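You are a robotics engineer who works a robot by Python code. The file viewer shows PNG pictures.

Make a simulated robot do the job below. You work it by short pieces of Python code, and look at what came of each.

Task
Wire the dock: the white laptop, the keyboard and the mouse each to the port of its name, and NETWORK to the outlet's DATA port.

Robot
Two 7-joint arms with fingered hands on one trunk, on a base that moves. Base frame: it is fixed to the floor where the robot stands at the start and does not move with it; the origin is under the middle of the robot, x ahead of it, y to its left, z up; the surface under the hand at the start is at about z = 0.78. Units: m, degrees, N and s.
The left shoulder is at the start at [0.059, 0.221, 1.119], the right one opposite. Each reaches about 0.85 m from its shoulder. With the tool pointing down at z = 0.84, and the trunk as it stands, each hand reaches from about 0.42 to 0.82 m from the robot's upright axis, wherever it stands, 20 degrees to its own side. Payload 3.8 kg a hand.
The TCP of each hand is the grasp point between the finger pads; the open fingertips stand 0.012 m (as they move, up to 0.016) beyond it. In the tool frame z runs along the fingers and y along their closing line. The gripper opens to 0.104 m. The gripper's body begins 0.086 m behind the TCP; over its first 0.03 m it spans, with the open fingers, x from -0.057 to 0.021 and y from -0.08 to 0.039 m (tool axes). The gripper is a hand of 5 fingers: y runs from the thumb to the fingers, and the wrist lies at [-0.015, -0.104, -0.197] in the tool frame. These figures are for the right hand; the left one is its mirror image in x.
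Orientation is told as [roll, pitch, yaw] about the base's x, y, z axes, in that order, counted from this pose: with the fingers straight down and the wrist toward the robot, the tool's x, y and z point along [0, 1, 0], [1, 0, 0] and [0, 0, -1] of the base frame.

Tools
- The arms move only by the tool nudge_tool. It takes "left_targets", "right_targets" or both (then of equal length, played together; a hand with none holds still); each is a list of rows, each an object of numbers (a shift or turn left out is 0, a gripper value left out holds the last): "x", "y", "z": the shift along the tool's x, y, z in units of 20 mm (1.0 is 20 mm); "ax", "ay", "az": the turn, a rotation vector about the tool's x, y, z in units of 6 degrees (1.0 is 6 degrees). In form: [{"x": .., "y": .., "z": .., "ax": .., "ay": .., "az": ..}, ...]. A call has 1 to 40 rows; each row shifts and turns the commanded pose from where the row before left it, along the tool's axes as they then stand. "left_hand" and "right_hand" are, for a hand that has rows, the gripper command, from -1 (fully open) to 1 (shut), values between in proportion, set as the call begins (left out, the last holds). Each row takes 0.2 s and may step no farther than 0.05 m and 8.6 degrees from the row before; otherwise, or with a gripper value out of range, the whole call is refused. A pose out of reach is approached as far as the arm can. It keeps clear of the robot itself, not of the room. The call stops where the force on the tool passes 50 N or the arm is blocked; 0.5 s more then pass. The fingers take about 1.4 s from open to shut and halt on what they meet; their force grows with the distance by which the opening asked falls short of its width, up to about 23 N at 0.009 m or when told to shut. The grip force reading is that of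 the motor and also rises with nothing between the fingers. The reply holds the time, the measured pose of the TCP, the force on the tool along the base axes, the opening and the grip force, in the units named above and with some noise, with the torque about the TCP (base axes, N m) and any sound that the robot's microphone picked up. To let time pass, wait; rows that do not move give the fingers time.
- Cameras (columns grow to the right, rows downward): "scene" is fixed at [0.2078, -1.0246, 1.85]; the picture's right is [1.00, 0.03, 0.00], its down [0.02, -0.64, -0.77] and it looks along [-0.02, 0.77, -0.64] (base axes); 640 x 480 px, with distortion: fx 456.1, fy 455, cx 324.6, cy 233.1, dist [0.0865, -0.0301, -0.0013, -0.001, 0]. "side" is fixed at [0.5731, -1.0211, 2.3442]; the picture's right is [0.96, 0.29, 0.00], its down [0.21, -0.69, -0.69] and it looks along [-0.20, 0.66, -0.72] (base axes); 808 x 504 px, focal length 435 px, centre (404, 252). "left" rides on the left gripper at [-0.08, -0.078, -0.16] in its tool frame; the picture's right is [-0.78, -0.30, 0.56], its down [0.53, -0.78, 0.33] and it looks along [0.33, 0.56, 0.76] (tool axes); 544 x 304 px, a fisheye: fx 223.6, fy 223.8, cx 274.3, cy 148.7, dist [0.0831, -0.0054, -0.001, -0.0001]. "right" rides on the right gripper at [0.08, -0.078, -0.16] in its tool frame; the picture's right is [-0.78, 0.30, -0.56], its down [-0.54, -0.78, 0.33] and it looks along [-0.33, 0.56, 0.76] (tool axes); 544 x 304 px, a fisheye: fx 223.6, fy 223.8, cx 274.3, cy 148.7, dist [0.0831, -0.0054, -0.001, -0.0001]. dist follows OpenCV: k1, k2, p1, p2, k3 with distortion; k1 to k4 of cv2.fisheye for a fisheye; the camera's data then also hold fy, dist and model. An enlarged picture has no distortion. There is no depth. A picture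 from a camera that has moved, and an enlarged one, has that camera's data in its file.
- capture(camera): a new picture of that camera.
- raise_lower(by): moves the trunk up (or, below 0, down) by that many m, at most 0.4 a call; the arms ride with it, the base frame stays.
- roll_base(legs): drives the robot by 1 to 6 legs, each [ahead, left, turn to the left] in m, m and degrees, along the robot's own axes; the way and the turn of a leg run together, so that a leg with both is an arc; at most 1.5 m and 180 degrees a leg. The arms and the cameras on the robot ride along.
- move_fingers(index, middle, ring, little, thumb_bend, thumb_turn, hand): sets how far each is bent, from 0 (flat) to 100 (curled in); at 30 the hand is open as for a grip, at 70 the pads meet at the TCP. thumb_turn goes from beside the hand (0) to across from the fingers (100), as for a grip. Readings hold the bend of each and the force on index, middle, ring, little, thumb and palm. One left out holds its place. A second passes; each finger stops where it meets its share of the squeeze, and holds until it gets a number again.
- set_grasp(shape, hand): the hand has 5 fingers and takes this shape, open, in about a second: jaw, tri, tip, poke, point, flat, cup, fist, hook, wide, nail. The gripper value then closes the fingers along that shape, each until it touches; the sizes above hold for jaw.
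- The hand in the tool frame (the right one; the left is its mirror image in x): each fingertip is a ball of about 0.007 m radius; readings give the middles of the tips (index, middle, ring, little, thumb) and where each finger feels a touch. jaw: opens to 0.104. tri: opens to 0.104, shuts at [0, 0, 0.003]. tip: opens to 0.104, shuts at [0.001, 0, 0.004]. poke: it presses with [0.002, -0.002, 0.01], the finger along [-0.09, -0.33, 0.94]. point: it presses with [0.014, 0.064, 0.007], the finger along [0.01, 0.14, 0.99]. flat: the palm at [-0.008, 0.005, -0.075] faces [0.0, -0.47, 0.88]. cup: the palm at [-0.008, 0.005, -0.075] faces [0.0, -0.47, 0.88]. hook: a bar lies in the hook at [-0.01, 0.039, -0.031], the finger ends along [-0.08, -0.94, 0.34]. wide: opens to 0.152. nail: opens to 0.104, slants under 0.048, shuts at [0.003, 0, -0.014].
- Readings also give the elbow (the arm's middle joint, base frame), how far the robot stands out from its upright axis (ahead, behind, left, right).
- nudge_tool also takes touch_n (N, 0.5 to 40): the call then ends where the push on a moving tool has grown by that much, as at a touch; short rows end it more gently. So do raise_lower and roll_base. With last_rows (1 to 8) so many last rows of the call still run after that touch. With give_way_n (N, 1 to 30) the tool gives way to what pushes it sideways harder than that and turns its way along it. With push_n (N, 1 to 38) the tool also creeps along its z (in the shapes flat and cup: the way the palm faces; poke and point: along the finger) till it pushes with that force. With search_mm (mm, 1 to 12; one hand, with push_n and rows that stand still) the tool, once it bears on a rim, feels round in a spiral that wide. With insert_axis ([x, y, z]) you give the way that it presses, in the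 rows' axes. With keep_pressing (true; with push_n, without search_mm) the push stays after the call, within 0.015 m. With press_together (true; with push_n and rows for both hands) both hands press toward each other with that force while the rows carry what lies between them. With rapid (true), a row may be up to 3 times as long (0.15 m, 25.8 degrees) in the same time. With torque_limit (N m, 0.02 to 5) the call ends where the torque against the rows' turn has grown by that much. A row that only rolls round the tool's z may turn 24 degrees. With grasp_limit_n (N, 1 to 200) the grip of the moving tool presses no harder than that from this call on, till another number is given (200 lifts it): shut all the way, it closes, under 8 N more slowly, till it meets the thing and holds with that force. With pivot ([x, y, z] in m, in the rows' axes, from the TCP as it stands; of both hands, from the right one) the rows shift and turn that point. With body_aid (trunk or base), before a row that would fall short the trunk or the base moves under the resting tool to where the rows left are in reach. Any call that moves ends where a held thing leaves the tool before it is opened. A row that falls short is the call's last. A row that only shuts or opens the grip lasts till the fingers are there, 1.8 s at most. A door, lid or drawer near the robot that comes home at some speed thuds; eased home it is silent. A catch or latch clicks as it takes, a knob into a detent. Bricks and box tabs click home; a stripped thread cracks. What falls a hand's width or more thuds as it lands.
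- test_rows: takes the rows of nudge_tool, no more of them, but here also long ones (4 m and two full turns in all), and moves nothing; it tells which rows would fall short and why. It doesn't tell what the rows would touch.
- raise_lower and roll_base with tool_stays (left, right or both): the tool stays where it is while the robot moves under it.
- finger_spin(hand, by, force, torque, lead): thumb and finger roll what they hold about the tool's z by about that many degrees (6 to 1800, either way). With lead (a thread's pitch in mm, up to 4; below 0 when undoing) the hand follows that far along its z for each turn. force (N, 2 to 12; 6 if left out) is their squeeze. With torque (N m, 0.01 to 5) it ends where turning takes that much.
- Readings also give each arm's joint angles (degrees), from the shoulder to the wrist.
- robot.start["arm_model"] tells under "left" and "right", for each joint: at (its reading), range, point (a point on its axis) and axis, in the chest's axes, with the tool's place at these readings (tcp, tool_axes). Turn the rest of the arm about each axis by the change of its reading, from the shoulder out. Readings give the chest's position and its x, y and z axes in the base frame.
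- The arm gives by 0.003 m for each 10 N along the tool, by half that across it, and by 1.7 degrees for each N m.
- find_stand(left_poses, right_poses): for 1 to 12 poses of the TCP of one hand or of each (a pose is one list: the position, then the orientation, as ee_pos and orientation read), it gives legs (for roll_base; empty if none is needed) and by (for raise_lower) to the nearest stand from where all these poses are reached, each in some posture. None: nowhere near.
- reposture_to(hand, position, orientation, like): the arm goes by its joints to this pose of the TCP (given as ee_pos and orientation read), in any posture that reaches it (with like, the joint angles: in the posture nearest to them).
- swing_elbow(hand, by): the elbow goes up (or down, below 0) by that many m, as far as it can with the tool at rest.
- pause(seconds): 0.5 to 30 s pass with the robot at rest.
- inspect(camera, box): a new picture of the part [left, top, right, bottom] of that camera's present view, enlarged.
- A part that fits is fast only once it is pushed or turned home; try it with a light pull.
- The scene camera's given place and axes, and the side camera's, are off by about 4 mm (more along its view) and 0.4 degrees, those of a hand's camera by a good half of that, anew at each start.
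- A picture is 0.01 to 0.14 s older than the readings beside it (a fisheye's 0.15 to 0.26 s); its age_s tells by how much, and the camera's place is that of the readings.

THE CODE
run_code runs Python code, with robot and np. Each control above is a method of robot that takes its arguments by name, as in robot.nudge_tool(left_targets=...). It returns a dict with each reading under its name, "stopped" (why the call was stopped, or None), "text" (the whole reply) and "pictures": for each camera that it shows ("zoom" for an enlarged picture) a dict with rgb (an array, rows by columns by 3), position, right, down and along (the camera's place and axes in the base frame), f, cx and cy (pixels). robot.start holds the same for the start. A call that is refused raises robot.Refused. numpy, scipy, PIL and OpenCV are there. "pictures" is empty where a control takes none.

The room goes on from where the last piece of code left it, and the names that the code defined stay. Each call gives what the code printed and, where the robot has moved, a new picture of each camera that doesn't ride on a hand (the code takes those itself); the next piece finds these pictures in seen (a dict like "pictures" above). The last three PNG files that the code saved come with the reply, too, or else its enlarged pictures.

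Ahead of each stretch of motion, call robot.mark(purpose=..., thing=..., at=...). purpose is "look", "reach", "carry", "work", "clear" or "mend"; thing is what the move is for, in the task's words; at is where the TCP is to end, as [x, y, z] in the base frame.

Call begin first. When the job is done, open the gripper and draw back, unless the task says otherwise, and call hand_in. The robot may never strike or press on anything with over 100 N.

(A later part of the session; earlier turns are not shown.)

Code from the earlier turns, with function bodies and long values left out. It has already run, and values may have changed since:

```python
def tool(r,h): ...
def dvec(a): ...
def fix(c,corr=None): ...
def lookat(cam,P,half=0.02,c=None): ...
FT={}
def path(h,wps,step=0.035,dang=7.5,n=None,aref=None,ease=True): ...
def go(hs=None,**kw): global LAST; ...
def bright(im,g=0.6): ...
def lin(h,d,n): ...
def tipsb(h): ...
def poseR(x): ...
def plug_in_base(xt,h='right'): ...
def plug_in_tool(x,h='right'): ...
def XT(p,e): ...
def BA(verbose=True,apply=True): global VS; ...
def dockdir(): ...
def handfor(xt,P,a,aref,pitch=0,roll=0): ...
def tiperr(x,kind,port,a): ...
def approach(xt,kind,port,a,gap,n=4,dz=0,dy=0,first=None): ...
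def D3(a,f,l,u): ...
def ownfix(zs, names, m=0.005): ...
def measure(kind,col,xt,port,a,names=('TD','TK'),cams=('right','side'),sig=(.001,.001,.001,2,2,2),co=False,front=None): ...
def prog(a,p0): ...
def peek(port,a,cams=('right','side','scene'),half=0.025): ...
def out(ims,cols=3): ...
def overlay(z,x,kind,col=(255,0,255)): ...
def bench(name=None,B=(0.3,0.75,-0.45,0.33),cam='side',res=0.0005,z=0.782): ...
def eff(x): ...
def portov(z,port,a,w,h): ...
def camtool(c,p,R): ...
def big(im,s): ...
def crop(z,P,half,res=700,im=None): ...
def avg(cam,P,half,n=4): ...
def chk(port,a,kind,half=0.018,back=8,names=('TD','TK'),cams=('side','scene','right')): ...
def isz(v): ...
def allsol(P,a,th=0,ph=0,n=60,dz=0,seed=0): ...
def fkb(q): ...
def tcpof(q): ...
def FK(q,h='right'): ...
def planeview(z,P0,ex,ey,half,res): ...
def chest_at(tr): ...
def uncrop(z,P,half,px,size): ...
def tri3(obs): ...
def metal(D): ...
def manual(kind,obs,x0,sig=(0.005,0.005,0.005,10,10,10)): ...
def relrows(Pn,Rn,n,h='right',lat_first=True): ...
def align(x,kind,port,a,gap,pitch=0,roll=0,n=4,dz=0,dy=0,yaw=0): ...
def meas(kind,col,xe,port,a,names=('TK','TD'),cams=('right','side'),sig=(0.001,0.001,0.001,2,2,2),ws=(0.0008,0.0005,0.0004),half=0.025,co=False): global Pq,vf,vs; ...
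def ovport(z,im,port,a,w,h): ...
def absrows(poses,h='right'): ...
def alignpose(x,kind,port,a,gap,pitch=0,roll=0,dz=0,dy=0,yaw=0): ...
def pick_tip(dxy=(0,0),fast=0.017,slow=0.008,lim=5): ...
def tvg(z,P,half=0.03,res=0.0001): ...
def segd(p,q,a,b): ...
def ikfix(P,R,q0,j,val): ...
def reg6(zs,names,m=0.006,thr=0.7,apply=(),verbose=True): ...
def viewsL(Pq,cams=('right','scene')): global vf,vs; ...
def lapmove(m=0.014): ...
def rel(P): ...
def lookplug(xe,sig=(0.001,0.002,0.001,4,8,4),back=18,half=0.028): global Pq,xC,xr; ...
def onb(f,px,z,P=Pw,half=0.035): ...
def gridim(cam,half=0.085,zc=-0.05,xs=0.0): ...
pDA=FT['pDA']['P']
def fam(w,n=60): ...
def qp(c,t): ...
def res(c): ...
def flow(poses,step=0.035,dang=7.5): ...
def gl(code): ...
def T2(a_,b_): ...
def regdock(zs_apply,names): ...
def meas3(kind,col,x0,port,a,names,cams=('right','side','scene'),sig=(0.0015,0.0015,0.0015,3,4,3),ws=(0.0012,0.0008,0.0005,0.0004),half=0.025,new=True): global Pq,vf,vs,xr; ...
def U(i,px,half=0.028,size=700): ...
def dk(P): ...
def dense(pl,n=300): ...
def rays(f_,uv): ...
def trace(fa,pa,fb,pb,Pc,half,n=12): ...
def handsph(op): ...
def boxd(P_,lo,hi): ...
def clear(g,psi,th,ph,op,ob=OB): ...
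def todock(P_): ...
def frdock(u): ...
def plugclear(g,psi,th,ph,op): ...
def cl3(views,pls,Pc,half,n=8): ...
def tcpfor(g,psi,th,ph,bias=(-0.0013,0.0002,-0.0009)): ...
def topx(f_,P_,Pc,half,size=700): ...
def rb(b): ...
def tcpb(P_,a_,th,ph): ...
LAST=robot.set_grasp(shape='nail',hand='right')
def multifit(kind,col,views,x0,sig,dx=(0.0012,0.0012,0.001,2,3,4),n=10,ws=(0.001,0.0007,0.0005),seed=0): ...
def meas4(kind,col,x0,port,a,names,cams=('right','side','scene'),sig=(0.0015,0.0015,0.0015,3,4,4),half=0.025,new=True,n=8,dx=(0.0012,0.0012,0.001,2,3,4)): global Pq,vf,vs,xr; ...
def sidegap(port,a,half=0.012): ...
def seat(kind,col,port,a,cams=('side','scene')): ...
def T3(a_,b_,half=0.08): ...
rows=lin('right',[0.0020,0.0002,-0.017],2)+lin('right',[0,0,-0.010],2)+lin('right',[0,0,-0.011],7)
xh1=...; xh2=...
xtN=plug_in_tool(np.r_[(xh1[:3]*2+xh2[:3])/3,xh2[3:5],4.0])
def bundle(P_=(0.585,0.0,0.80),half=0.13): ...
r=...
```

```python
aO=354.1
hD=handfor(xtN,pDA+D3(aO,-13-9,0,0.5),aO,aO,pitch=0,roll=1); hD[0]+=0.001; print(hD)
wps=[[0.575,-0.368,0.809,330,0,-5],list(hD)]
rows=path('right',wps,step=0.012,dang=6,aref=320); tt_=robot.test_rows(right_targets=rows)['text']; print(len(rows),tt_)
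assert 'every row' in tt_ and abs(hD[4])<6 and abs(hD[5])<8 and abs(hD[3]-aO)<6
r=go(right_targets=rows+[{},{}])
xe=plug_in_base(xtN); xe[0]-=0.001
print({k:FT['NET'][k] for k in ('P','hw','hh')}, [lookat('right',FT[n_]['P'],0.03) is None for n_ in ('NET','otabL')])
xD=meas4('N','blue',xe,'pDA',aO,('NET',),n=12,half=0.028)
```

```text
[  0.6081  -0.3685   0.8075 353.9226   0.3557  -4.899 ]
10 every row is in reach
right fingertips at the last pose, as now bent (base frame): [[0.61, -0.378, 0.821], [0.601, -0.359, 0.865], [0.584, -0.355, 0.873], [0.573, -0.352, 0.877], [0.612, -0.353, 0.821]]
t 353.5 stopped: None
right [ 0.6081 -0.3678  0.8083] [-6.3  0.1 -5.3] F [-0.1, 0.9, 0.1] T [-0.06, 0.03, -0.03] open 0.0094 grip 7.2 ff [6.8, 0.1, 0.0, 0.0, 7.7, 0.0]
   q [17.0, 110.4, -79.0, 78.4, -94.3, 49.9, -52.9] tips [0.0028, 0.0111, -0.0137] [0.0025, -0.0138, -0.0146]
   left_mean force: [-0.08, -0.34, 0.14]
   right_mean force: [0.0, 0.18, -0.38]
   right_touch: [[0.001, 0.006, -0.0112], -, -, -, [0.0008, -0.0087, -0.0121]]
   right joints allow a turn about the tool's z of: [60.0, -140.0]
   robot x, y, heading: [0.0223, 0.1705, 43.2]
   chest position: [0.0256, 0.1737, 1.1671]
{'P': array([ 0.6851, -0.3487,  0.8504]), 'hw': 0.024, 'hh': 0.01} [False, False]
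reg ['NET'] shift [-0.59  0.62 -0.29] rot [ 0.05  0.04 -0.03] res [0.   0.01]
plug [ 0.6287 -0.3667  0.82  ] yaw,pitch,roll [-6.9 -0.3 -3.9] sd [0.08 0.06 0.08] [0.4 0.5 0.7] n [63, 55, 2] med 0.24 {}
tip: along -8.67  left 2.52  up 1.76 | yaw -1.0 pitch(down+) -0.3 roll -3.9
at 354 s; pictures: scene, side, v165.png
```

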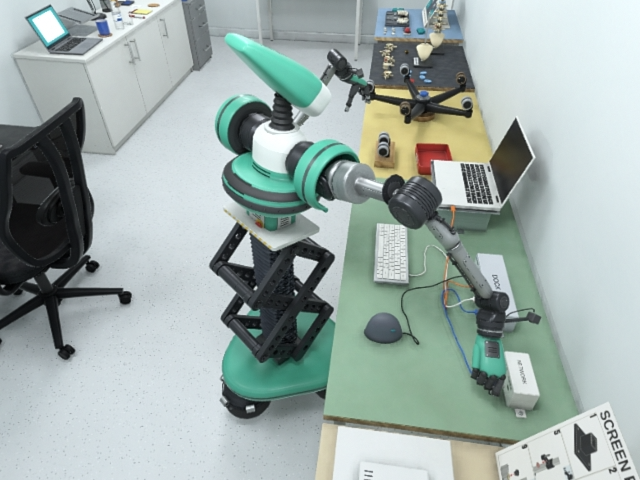

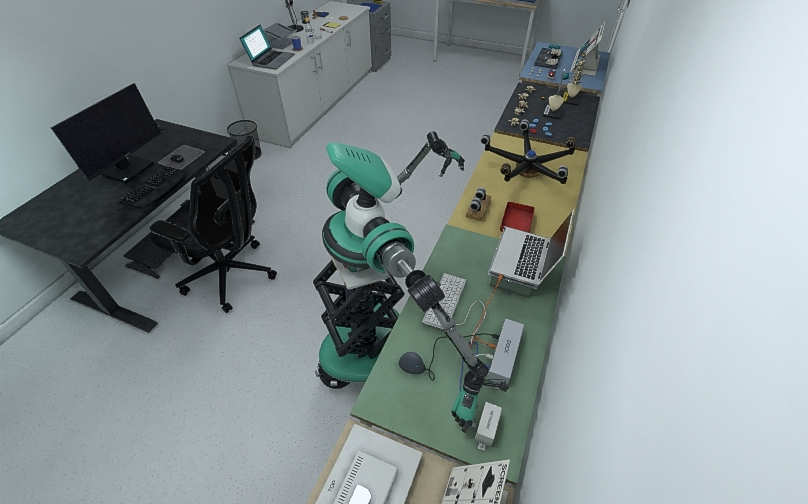

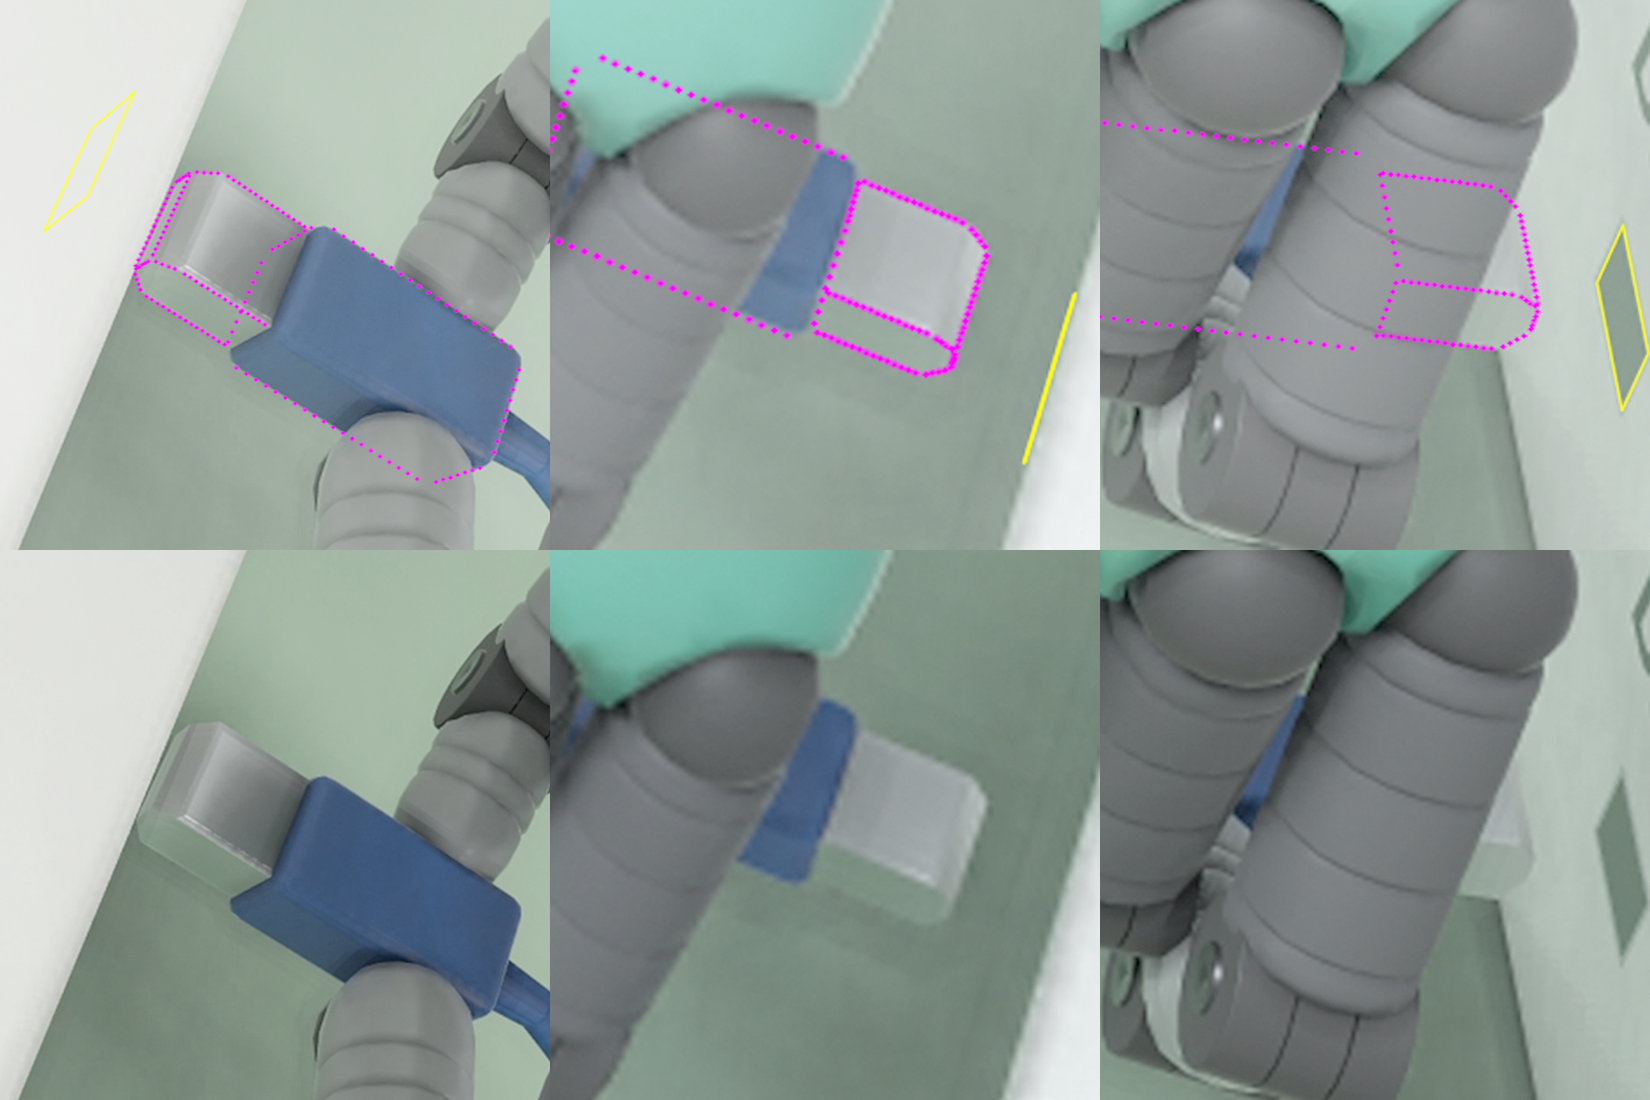

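```python
robot.mark(purpose="work",thing="blue network lead's plug into the outlet's DATA port",at=[0.63,-0.371,0.807])
rows,xe=align(xD,'N','pDA',aO,2.0,pitch=0,roll=0,n=4,yaw=0)
r=go(right_targets=rows+[{},{}])
xD=meas4('N','blue',xe,'pDA',aO,('NET',),n=10,half=0.028)
```

```text
t 354.8 stopped: None
right [ 0.6144 -0.3717  0.8066] [-5.3 -0.1 -1.1] F [0.7, 0.6, -0.2] T [0.0, 0.0, -0.02] open 0.0094 grip 7.6 ff [6.9, 0.0, 0.0, 0.0, 7.5, 0.0]
   q [19.1, 109.7, -81.1, 74.5, -87.9, 46.8, -60.9] tips [0.0028, 0.0111, -0.0137] [0.0025, -0.0138, -0.0146]
   left_mean force: [0.11, 0.06, 0.07]
   right_mean force: [-0.06, 0.22, -0.2]
   right_touch: [[0.0012, 0.0058, -0.0108], -, -, -, [0.0013, -0.008, -0.0124]]
   right joints allow a turn about the tool's z of: [50.0, -130.0]
   robot x, y, heading: [0.0223, 0.1704, 43.2]
   chest position: [0.0256, 0.1736, 1.1671]
reg ['NET'] shift [-1.8   0.95 -0.21] rot [ 0.07  0.08 -0.05] res [0.01 0.01]
plug [ 0.6363 -0.3706  0.8183] yaw,pitch,roll [353.9  -1.2  -0.8] sd [0.09 0.07 0.1 ] [0.4 0.6 0.8] n [41, 51] med 0.22 {}
tip: along -0.74  left -0.44  up 0.22 | yaw -0.2 pitch(down+) -1.2 roll -0.8
at 355 s; pictures: scene, side, v166.png
```

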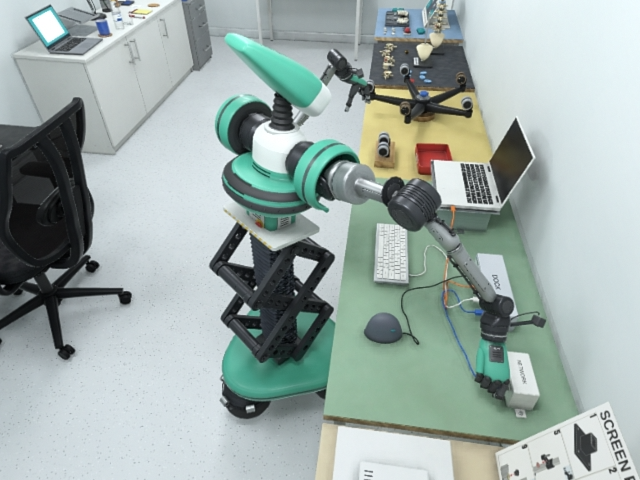

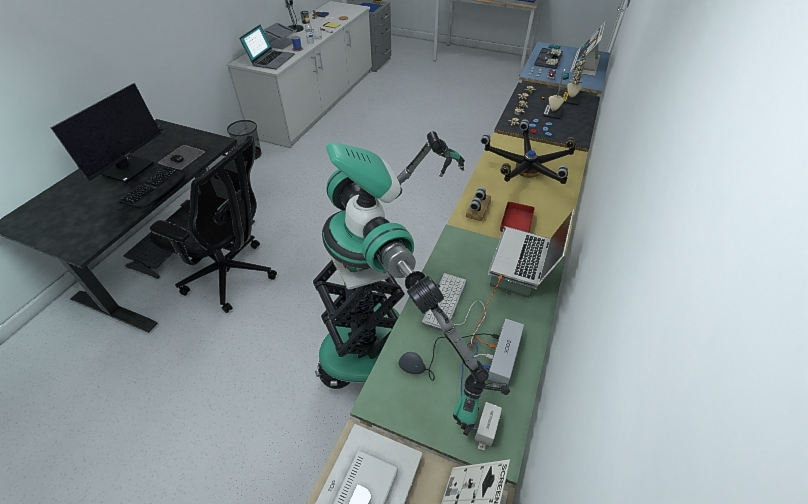

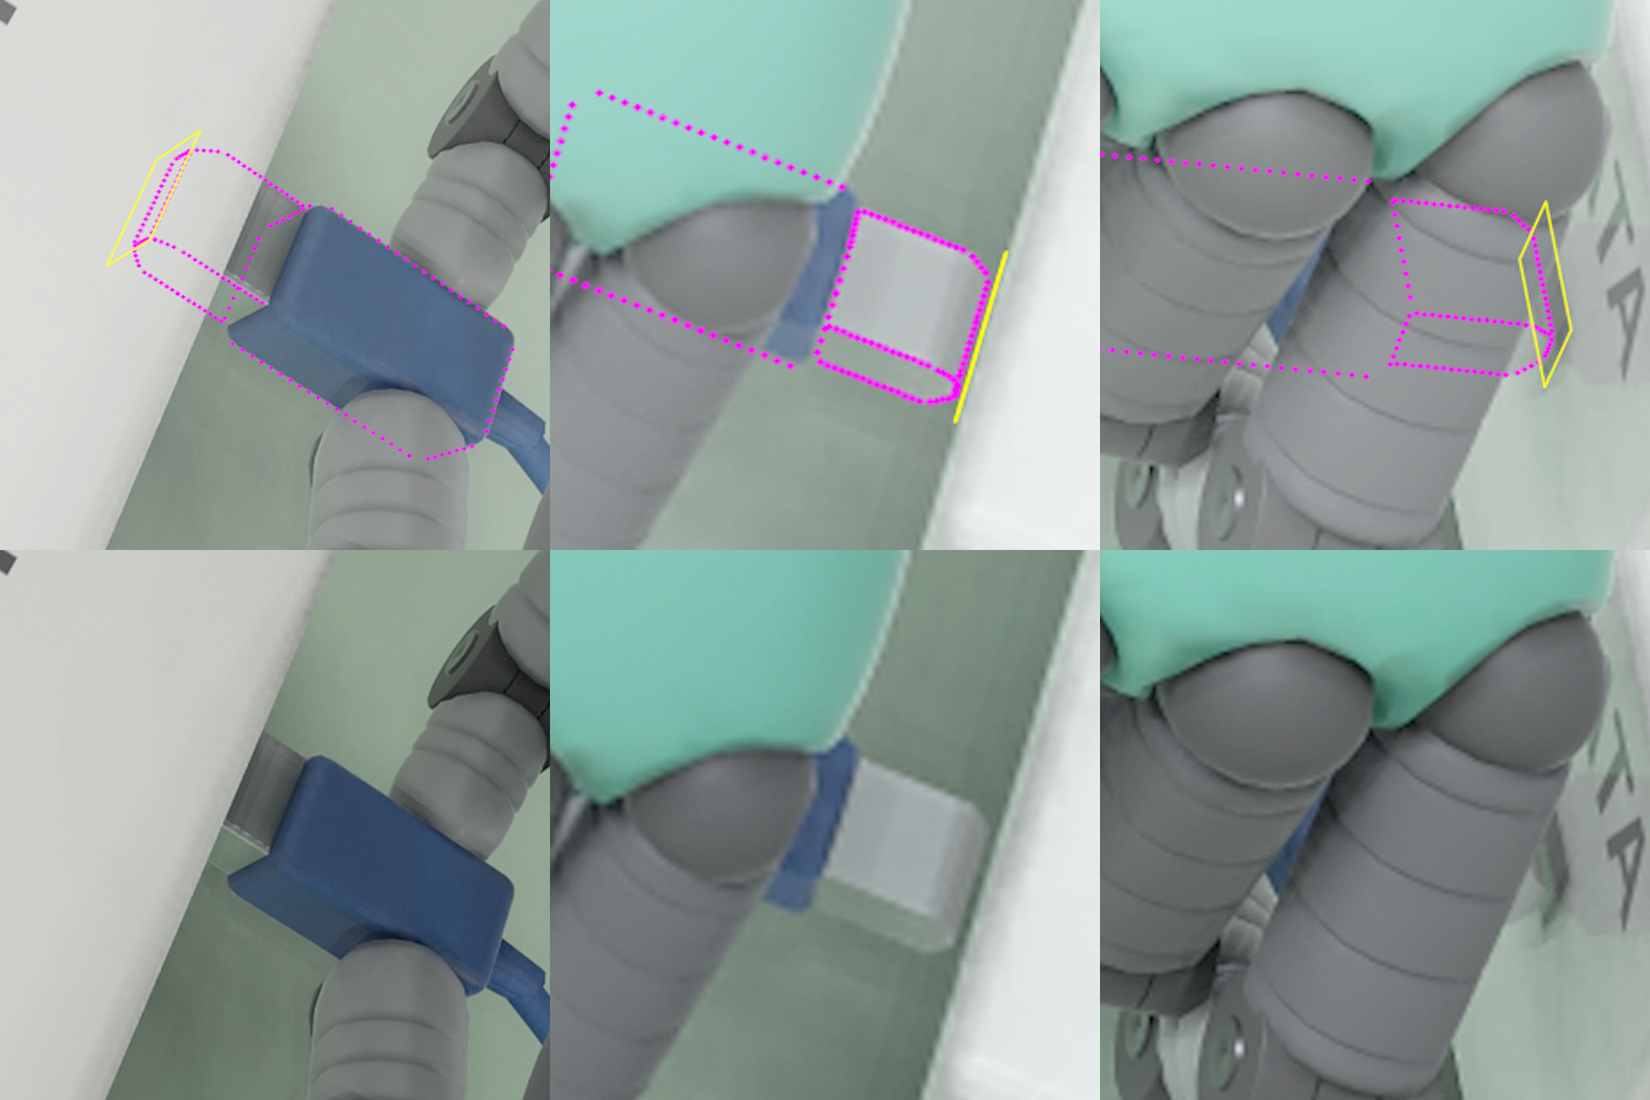

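```python
p0=np.array(LAST['right_ee_pos'])
r=go(right_targets=lin('right',D3(aO,1.5,0.4,0),1)+lin('right',D3(aO,13,0.1,0),7)+[{},{}],touch_n=4.5)
dd=(np.array(LAST['right_ee_pos'])-p0)@dvec(aO); print(dd)
xe2=xD.copy(); xe2[:3]+=dvec(aO)*(dd-0.0012)
xD=meas4('N','blue',xe2,'pDA',aO,('NET',),n=10,half=0.028,dx=(0.002,0.0005,0.0005,1,2,2),sig=(0.003,0.001,0.001,3,4,4))
```

```text
t 357.0 stopped: stopped in row 7 (right hand): the force on the tool changed by as much as was asked; the commanded pose now lies on the row's line, as far along as the tool got
right [ 0.6234 -0.3712  0.8047] [-5.3 -0.  -1.1] F [2.1, 0.0, 0.5] T [-0.01, -0.01, -0.01] open 0.0095 grip 7.2 ff [7.0, 0.0, 0.0, 0.1, 8.2, 0.0]
   q [19.3, 108.5, -80.1, 72.2, -87.6, 47.8, -62.3] tips [0.0028, 0.0111, -0.0137] [0.0017, -0.0137, -0.0152]
   right_touch: [[0.0011, 0.0059, -0.0111], -, -, -, [0.0006, -0.0094, -0.0124]]
   right joints allow a turn about the tool's z of: [50.0, -120.0]
   robot x, y, heading: [0.0225, 0.1704, 43.2]
   chest position: [0.0259, 0.1738, 1.1671]
   stopped in row 7 (right hand): the force on the tool changed by as much as was asked; the commanded pose now lies on the row's line, as far along as the tool got
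0.008900929085660952
reg ['NET'] shift [-0.63 -0.23  0.24] rot [-0.02  0.05 -0.02] res [ 0.01 -0.  ]
plug [ 0.6398 -0.3708  0.8177] yaw,pitch,roll [355.   -3.4  -1.5] sd [0.14 0.13 0.24] [1.  1.7 1.7] n [17, 28, 5] med 0.38 {}
tip: along 2.73  left -0.01  up 0.17 | yaw 0.9 pitch(down+) -3.4 roll -1.5
at 357 s; pictures: scene, side, v167.png
```

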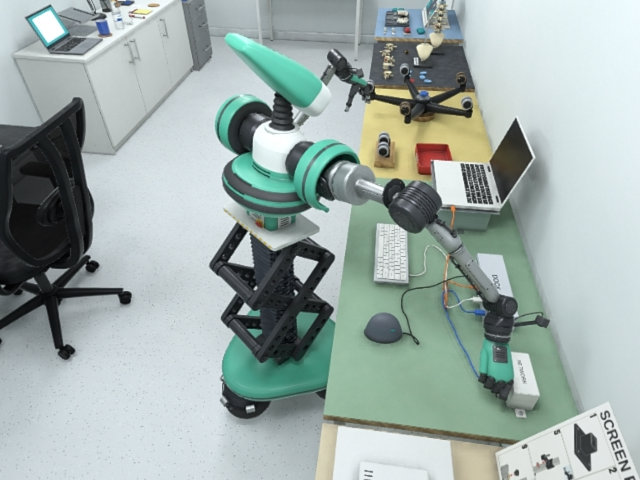

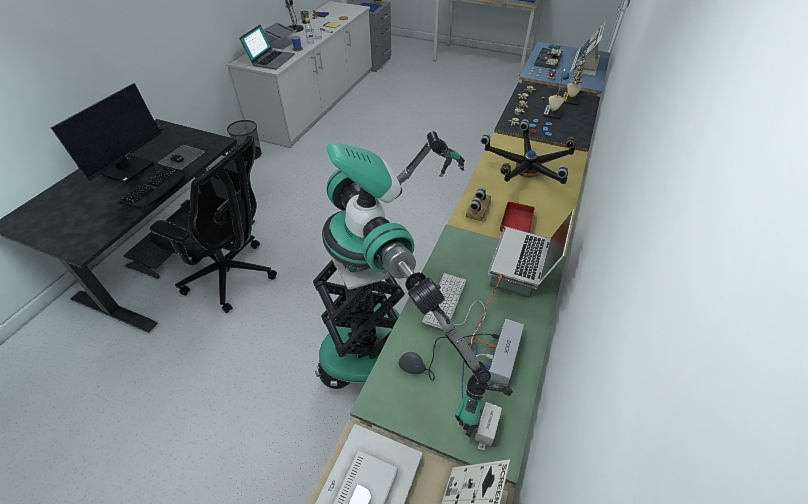

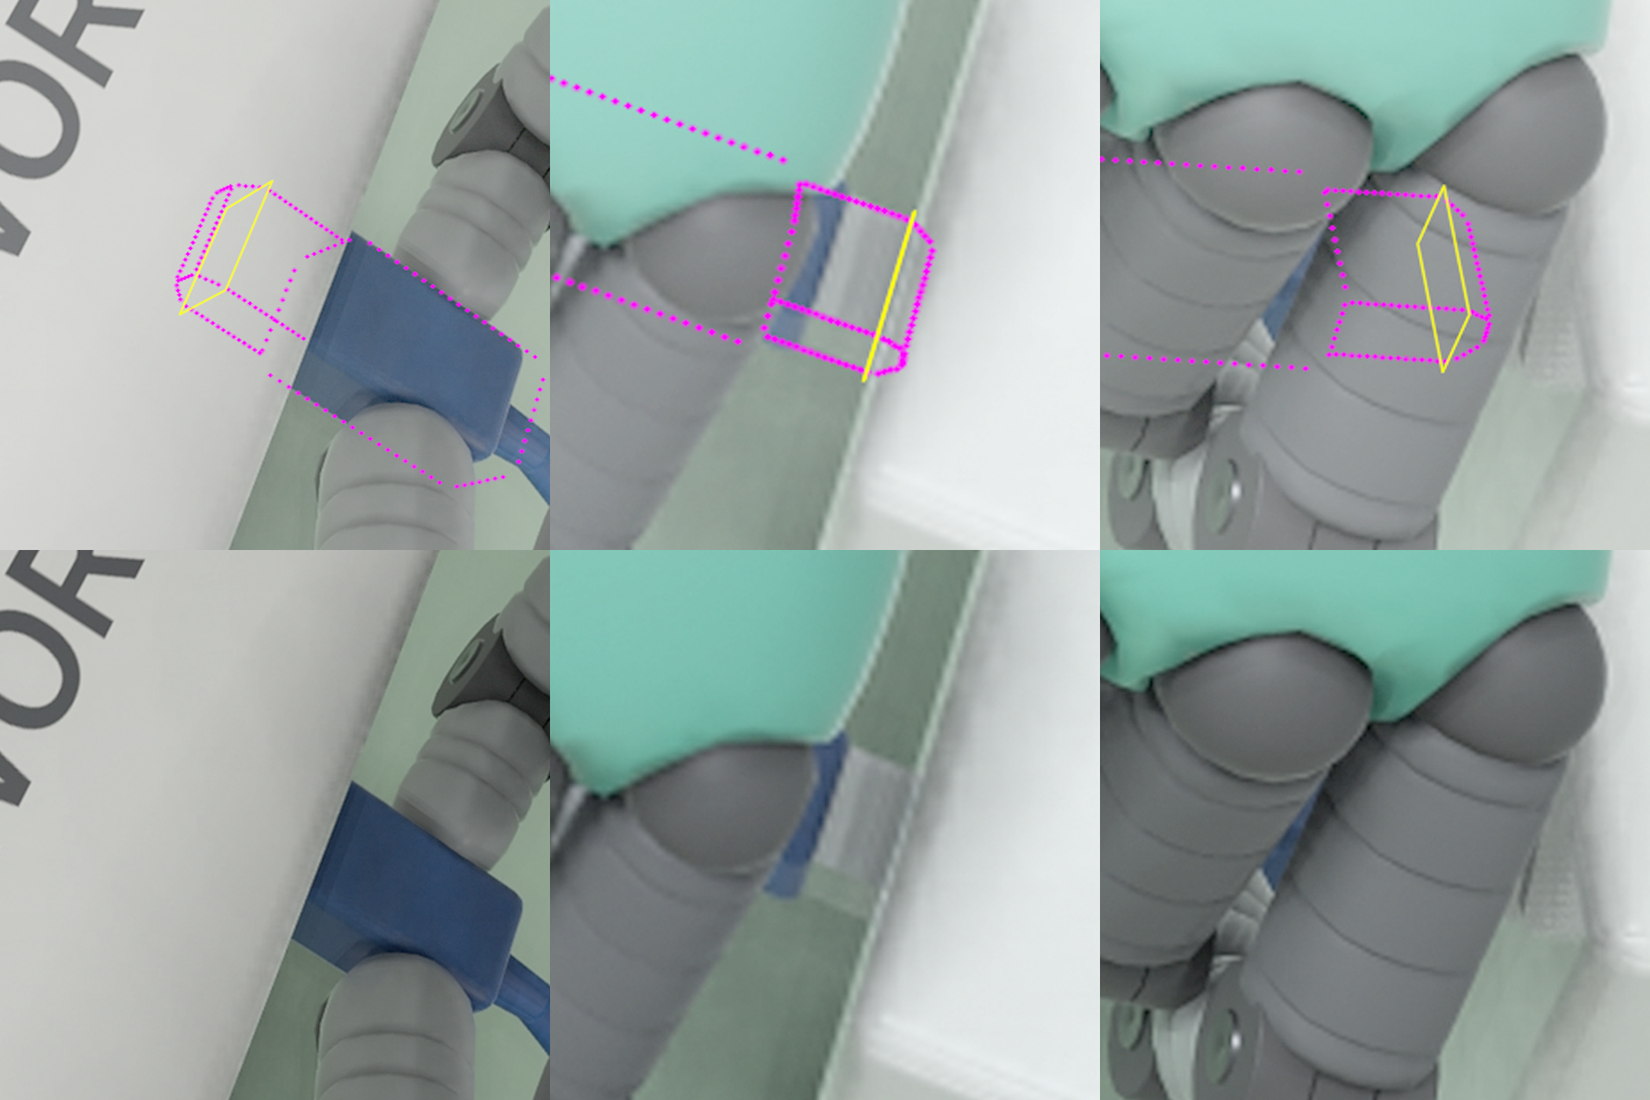

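```python
p0=np.array(LAST['right_ee_pos'])
r=go(right_targets=lin('right',D3(aO,1.0,0,0.9),1)+[{}],right_hand=1,grasp_limit_n=20)
r=go(right_targets=lin('right',D3(aO,14,0.5,0.3),9)+[{},{}],touch_n=18)
print((np.array(LAST['right_ee_pos'])-p0)@dvec(aO))
Pc=pDA+D3(aO,-14,0,0)
out([sidegap(pDA,aO,0.016),bright(crop(fix(lookat('right',Pc,0.025)),Pc,0.025))],2)
```

```text
t 357.9 stopped: None
right [ 0.6232 -0.3723  0.8061] [-5.4 -0.1 -1.1] F [-1.4, -1.0, -1.2] T [0.02, 0.0, -0.05] open 0.0084 grip 20.2 ff [17.3, 0.1, 0.0, 0.0, 16.9, 0.0]
   q [19.3, 108.4, -80.1, 72.1, -87.4, 48.0, -62.5] tips [0.0049, 0.0112, -0.013] [0.0017, -0.0137, -0.0152]
   right_touch: [[0.0023, 0.0059, -0.0095], -, -, -, [-0.0001, -0.0087, -0.0101]]
   right joints allow a turn about the tool's z of: [50.0, -120.0]
   robot x, y, heading: [0.0223, 0.1704, 43.2]
   chest position: [0.0255, 0.1735, 1.1671]
t 360.3 stopped: None
right [ 0.6321 -0.3724  0.8063] [-5.5 -0.2 -1.2] F [-13.1, 1.6, -0.7] T [-0.02, -0.16, -0.07] open 0.0077 grip 20.0 ff [17.5, 0.1, 0.0, 0.0, 17.7, 0.0]
   q [19.5, 106.4, -78.6, 68.5, -87.1, 49.7, -64.5] tips [0.0049, 0.0112, -0.013] [0.0009, -0.0132, -0.0146]
   left_mean force: [-0.11, 0.14, -0.28]
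   right_mean force: [-12.81, 1.61, -0.29]
   right_touch: [[0.0029, 0.0062, -0.0114], -, -, -, [-0.0006, -0.0079, -0.0109]]
   right joints allow a turn about the tool's z of: [40.0, -120.0]
   robot x, y, heading: [0.0223, 0.1705, 43.2]
   chest position: [0.0254, 0.1735, 1.1675]
   heard: snap
0.008777265553064156
at 360 s; pictures: scene, side, v168.png
```

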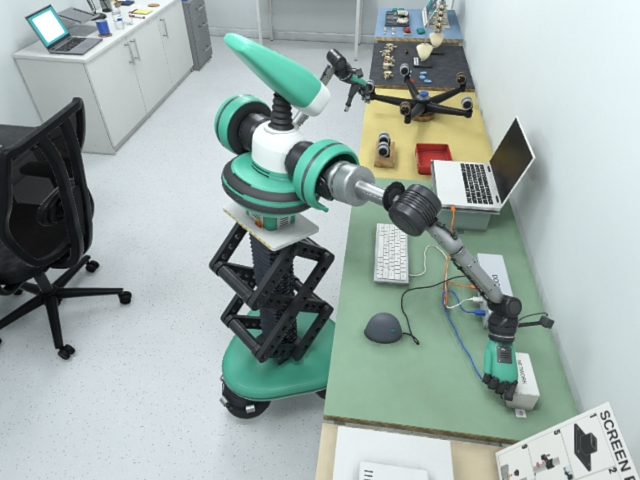

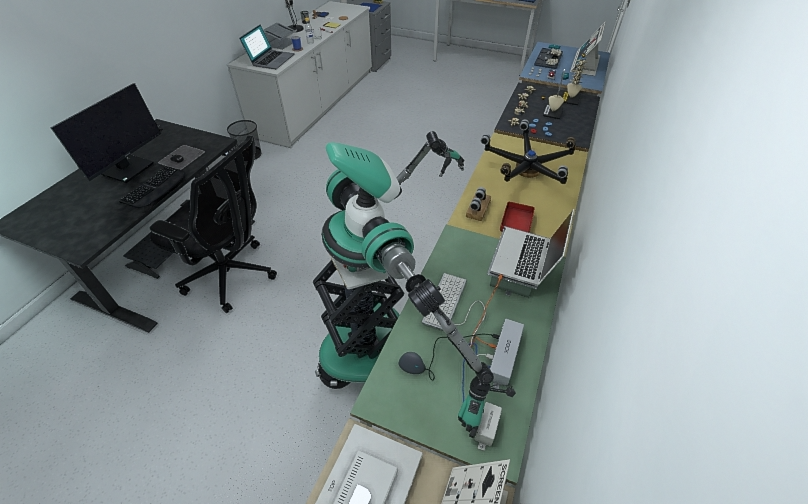

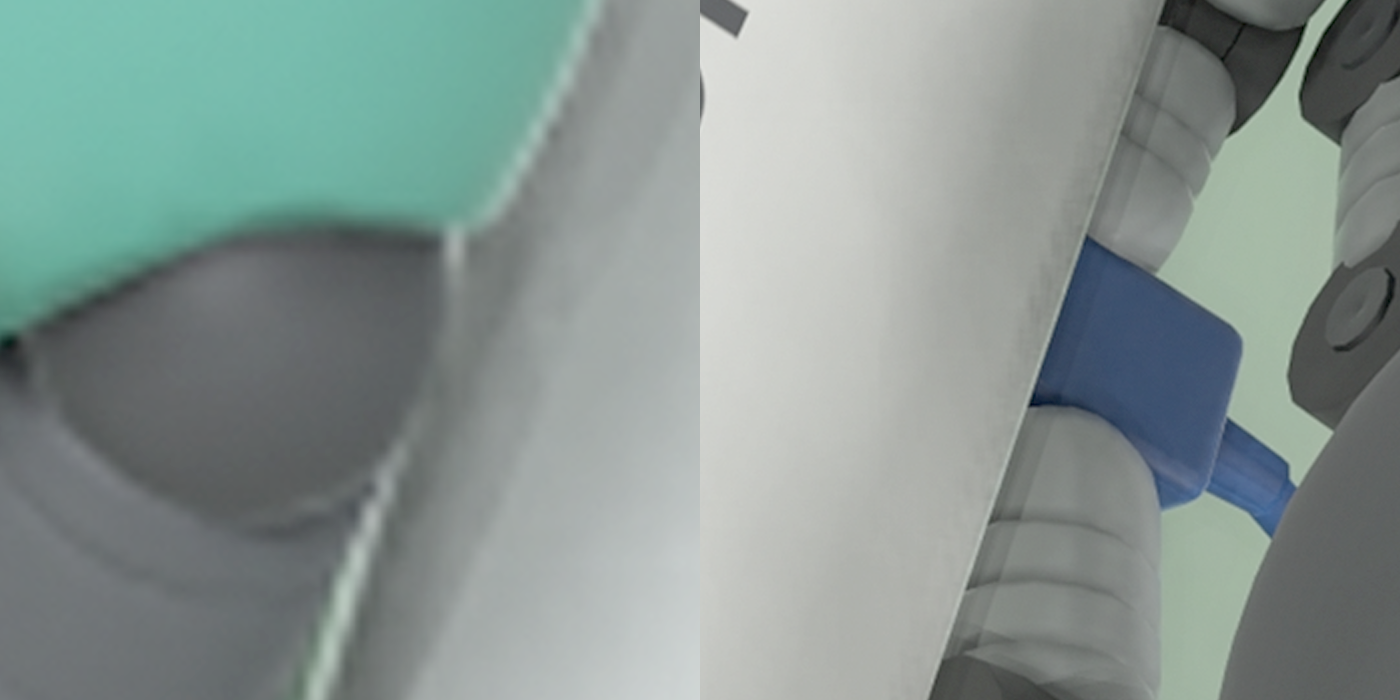

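```python
def homeview():
    Pc_=pDA+D3(aO,-22,0,0); v_=lookat('right',Pc_,0.02); regdock([v_],('NET',))
    return bright(crop(fix(v_),Pc_,0.016,im=overlay(v_,np.r_[pDA,aO,0,0],'N')))
g0=homeview()
r=go(right_targets=lin('right',D3(aO,2.6,0.6,0),2)+[{},{}],touch_n=6)
out([g0,homeview()],2)
```

```text
reg ['NET'] shift [-0.63 -0.01  0.18] rot [-0.01  0.05 -0.02] res [0.01 0.  ]
t 361.3 stopped: None
right [ 0.6348 -0.371   0.8056] [-5.4 -0.4 -1.2] F [-14.5, 1.3, 0.0] T [-0.03, -0.15, -0.01] open 0.0077 grip 20.1 ff [18.4, 0.0, 0.0, 0.0, 18.1, 0.0]
   q [19.5, 106.1, -78.3, 68.0, -87.1, 50.0, -64.9] tips [0.0028, 0.011, -0.0127] [0.002, -0.0137, -0.0151]
   left_mean force: [-0.3, 0.17, -0.23]
   right_mean force: [-14.33, 1.54, -0.52]
   right_touch: [[0.0007, 0.0065, -0.0092], -, -, -, [0.0003, -0.0081, -0.0098]]
   right joints allow a turn about the tool's z of: [40.0, -120.0]
   robot x, y, heading: [0.0223, 0.1704, 43.2]
   chest position: [0.0252, 0.1733, 1.1675]
reg ['NET'] shift [-1.93  0.09  0.35] rot [-0.    0.1  -0.04] res [0.01 0.  ]
at 361 s; pictures: scene, side, v169.png
```

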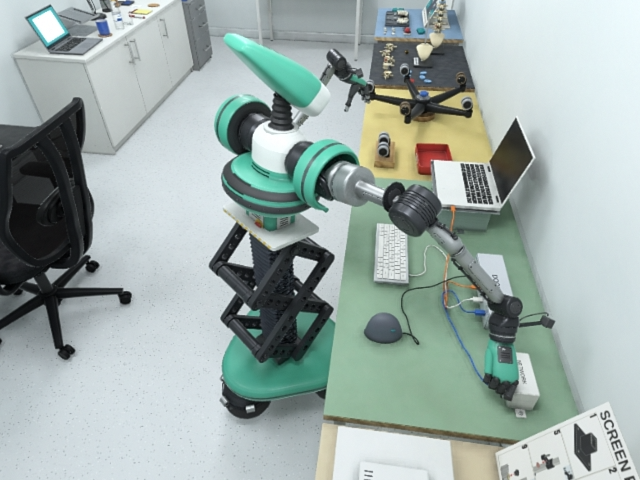

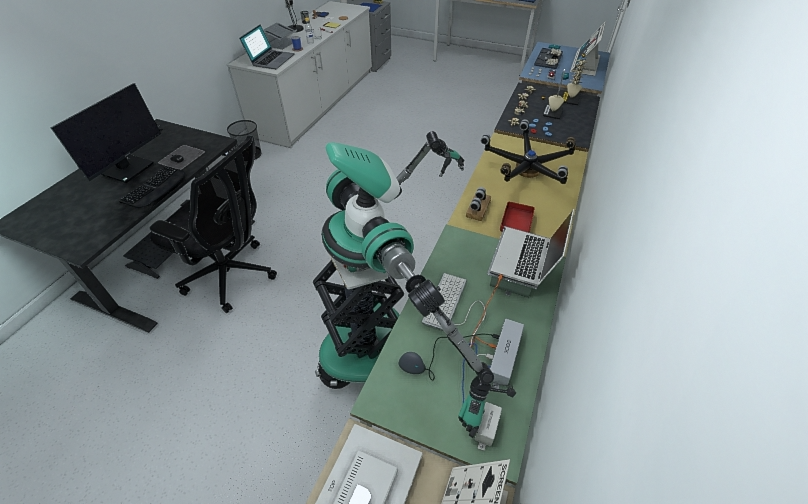

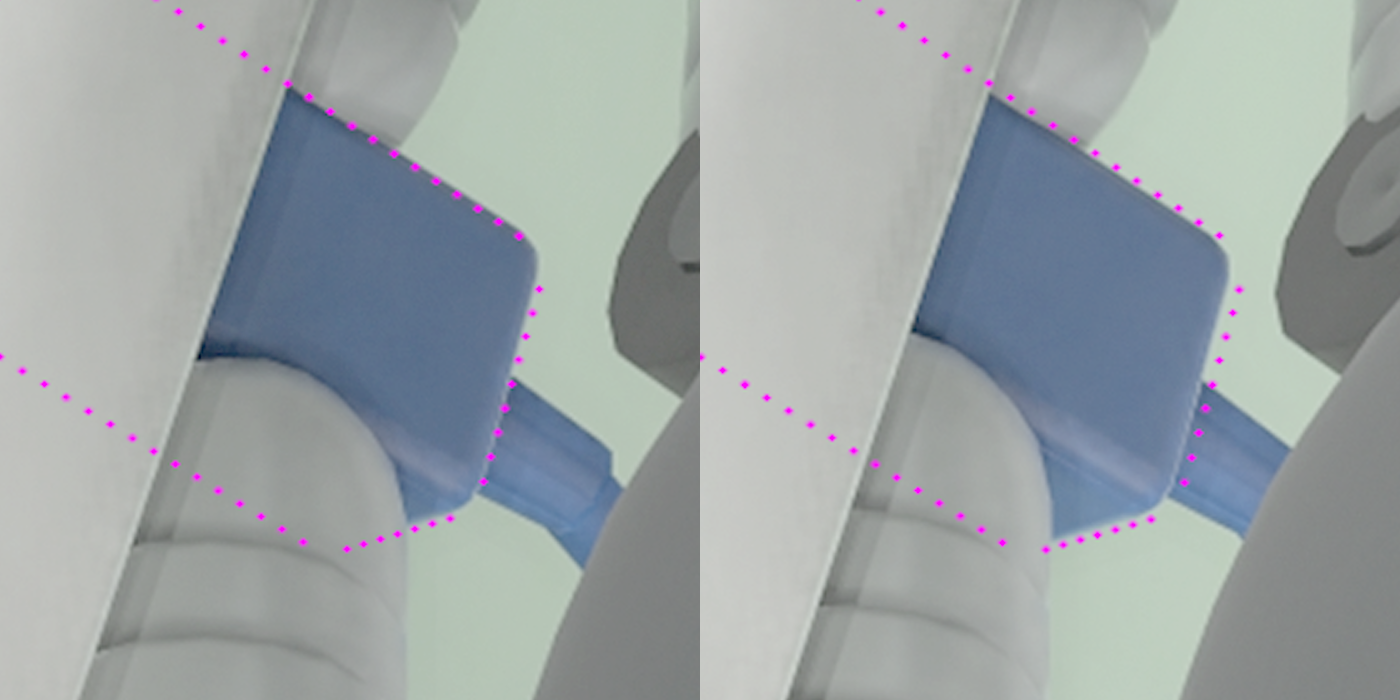

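```python
r=go(right_targets=lin('right',D3(aO,-9.3,-0.4,0),5)+[{},{}])
F=np.array(LAST['right_mean force'])@dvec(aO); print('pull',F)
if F<1.2:
    r=go(right_targets=lin('right',D3(aO,-(2.3-F)*0.6,0,0),1)+[{},{}]); print('pull',np.array(LAST['right_mean force'])@dvec(aO))
out([homeview(),sidegap(pDA,aO,0.016)],2)
```

```text
t 362.8 stopped: None
right [ 0.632  -0.3703  0.8059] [-5.1 -0.  -1. ] F [1.9, 0.1, -1.0] T [0.02, 0.0, 0.05] open 0.0078 grip 20.7 ff [17.1, 0.1, 0.0, 0.0, 17.1, 0.0]
   q [19.3, 107.4, -78.9, 70.0, -87.1, 48.8, -63.9] tips [0.0029, 0.0094, -0.0127] [0.005, -0.0139, -0.015]
   left_mean force: [0.32, 0.45, -0.05]
   right_mean force: [-0.31, -0.75, -0.87]
   right_touch: [[0.0012, 0.0066, -0.01], -, -, -, [0.0025, -0.0095, -0.0097]]
   right joints allow a turn about the tool's z of: [40.0, -120.0]
   robot x, y, heading: [0.0225, 0.1704, 43.2]
   chest position: [0.0266, 0.1743, 1.1675]
pull -0.23126347071588887
t 363.5 stopped: None
right [ 0.6315 -0.3703  0.806 ] [-5.1 -0.1 -1.2] F [2.8, 0.1, -1.1] T [0.04, 0.05, 0.07] open 0.0077 grip 19.9 ff [16.5, 0.1, 0.1, 0.0, 17.4, 0.1]
   q [19.2, 107.5, -79.0, 70.3, -87.2, 48.7, -63.8] tips [0.0029, 0.0094, -0.0127] [0.005, -0.0139, -0.015]
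   left_mean force: [-0.17, 0.24, -0.28]
   right_mean force: [2.79, -0.11, -1.17]
   right_touch: [[0.0007, 0.0054, -0.0109], -, -, -, [0.0026, -0.0091, -0.0103]]
   right joints allow a turn about the tool's z of: [40.0, -120.0]
   robot x, y, heading: [0.0224, 0.1705, 43.2]
   chest position: [0.0269, 0.1743, 1.1675]
pull 2.7865280388035134
reg ['NET'] shift [-0.94  0.94 -0.14] rot [ 0.06  0.06 -0.04] res [0.   0.01]
at 364 s; pictures: scene, side, v170.png
```

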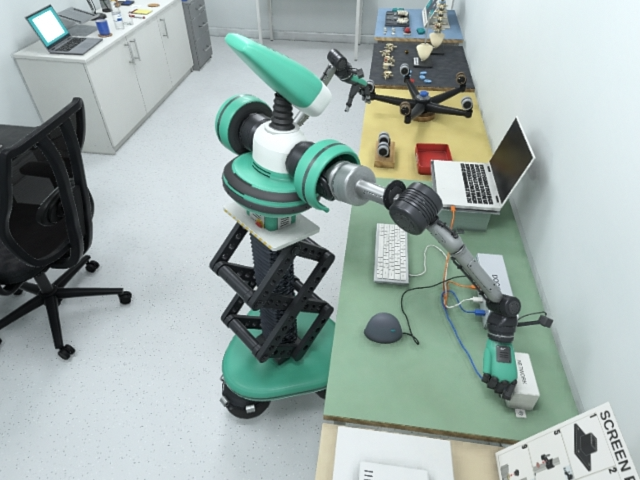

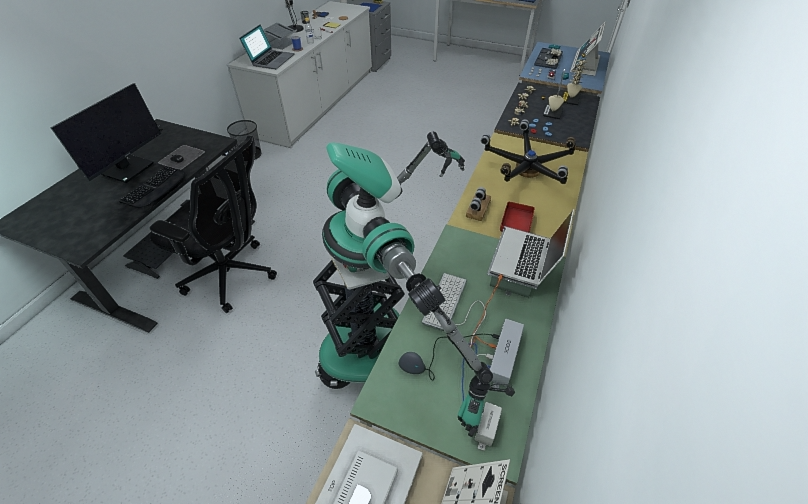

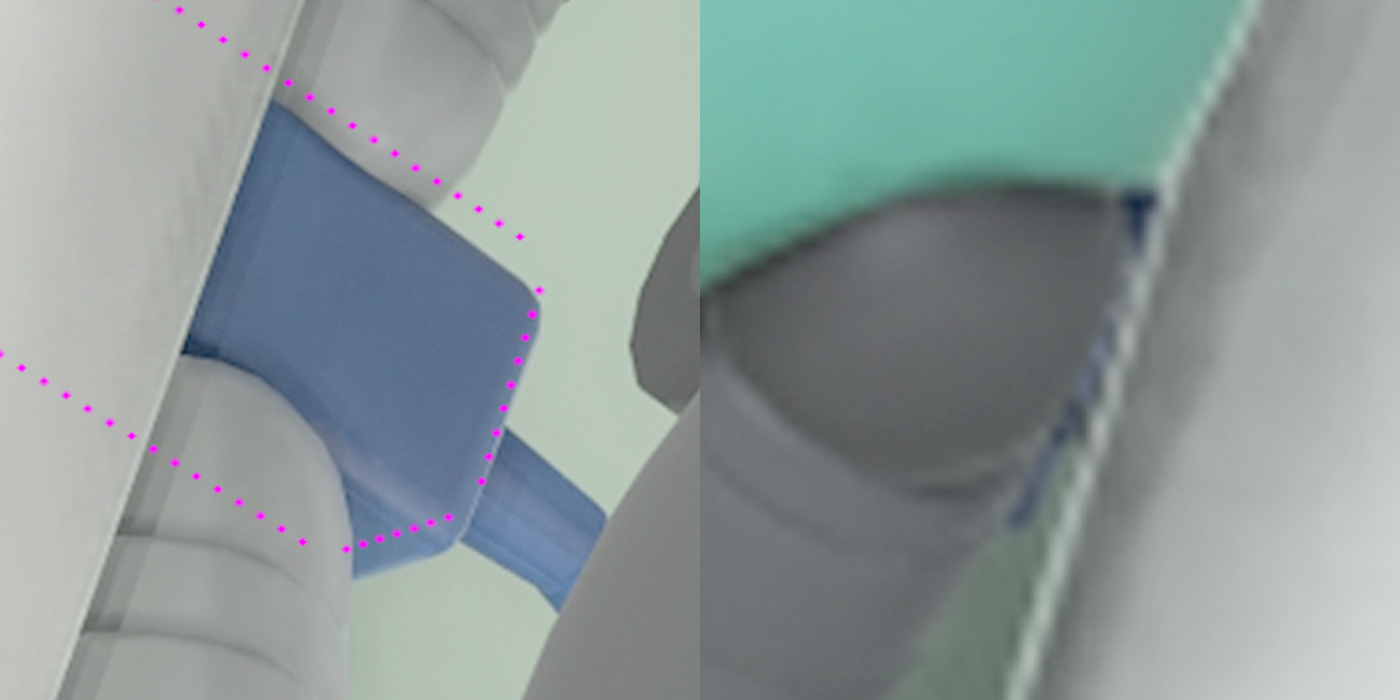

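```python
r=go(right_targets=lin('right',D3(aO,9.5,0.0,0.2),6)+[{},{}],touch_n=18)
F=-np.array(LAST['right_mean force'])@dvec(aO); g0=homeview()
r=go(right_targets=lin('right',D3(aO,-(F*0.6-0.3),-1.5,-0.3),4)+[{},{}])
out([g0,homeview()],2)
```

```text
t 365.3 stopped: None
right [ 0.6336 -0.3722  0.8064] [-5.3 -0.2 -1.1] F [-10.8, 1.8, -0.8] T [-0.05, -0.14, 0.01] open 0.0071 grip 19.7 ff [16.2, 0.1, 0.0, 0.0, 17.6, 0.0]
   q [19.3, 106.2, -78.3, 68.2, -87.0, 49.8, -64.9] tips [0.0037, 0.011, -0.0128] [0.0034, -0.0142, -0.0149]
   left_mean force: [0.03, -0.04, 0.0]
   right_mean force: [-11.05, 2.53, -0.7]
   right_touch: [[0.0011, 0.0056, -0.0104], -, -, -, [0.0004, -0.0087, -0.0104]]
   right joints allow a turn about the tool's z of: [40.0, -120.0]
   robot x, y, heading: [0.0222, 0.1705, 43.2]
   chest position: [0.0249, 0.175, 1.167]
reg ['NET'] shift [-1.05  1.12 -0.14] rot [ 0.07  0.06 -0.05] res [0.   0.01]
t 366.9 stopped: None
right [ 0.6328 -0.3721  0.8051] [-5.2  0.  -1.2] F [-1.2, 3.3, 0.7] T [0.01, -0.06, -0.04] open 0.007 grip 20.0 ff [16.5, 0.0, 0.0, 0.0, 18.4, 0.1]
   q [19.2, 106.9, -78.8, 69.1, -86.9, 48.9, -64.4] tips [0.0032, 0.0104, -0.0136] [0.0037, -0.014, -0.0147]
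   left_mean force: [-0.17, -0.03, -0.43]
   right_mean force: [-0.34, 1.37, -0.23]
   right_touch: [[0.001, 0.0059, -0.0099], -, -, -, [0.0005, -0.0089, -0.0096]]
   right joints allow a turn about the tool's z of: [40.0, -120.0]
   robot x, y, heading: [0.0224, 0.1705, 43.2]
   chest position: [0.0254, 0.1744, 1.1675]
reg ['NET'] shift [-0.82  1.2  -0.21] rot [ 0.08  0.05 -0.04] res [0.   0.01]
at 367 s; pictures: scene, side, v171.png
```

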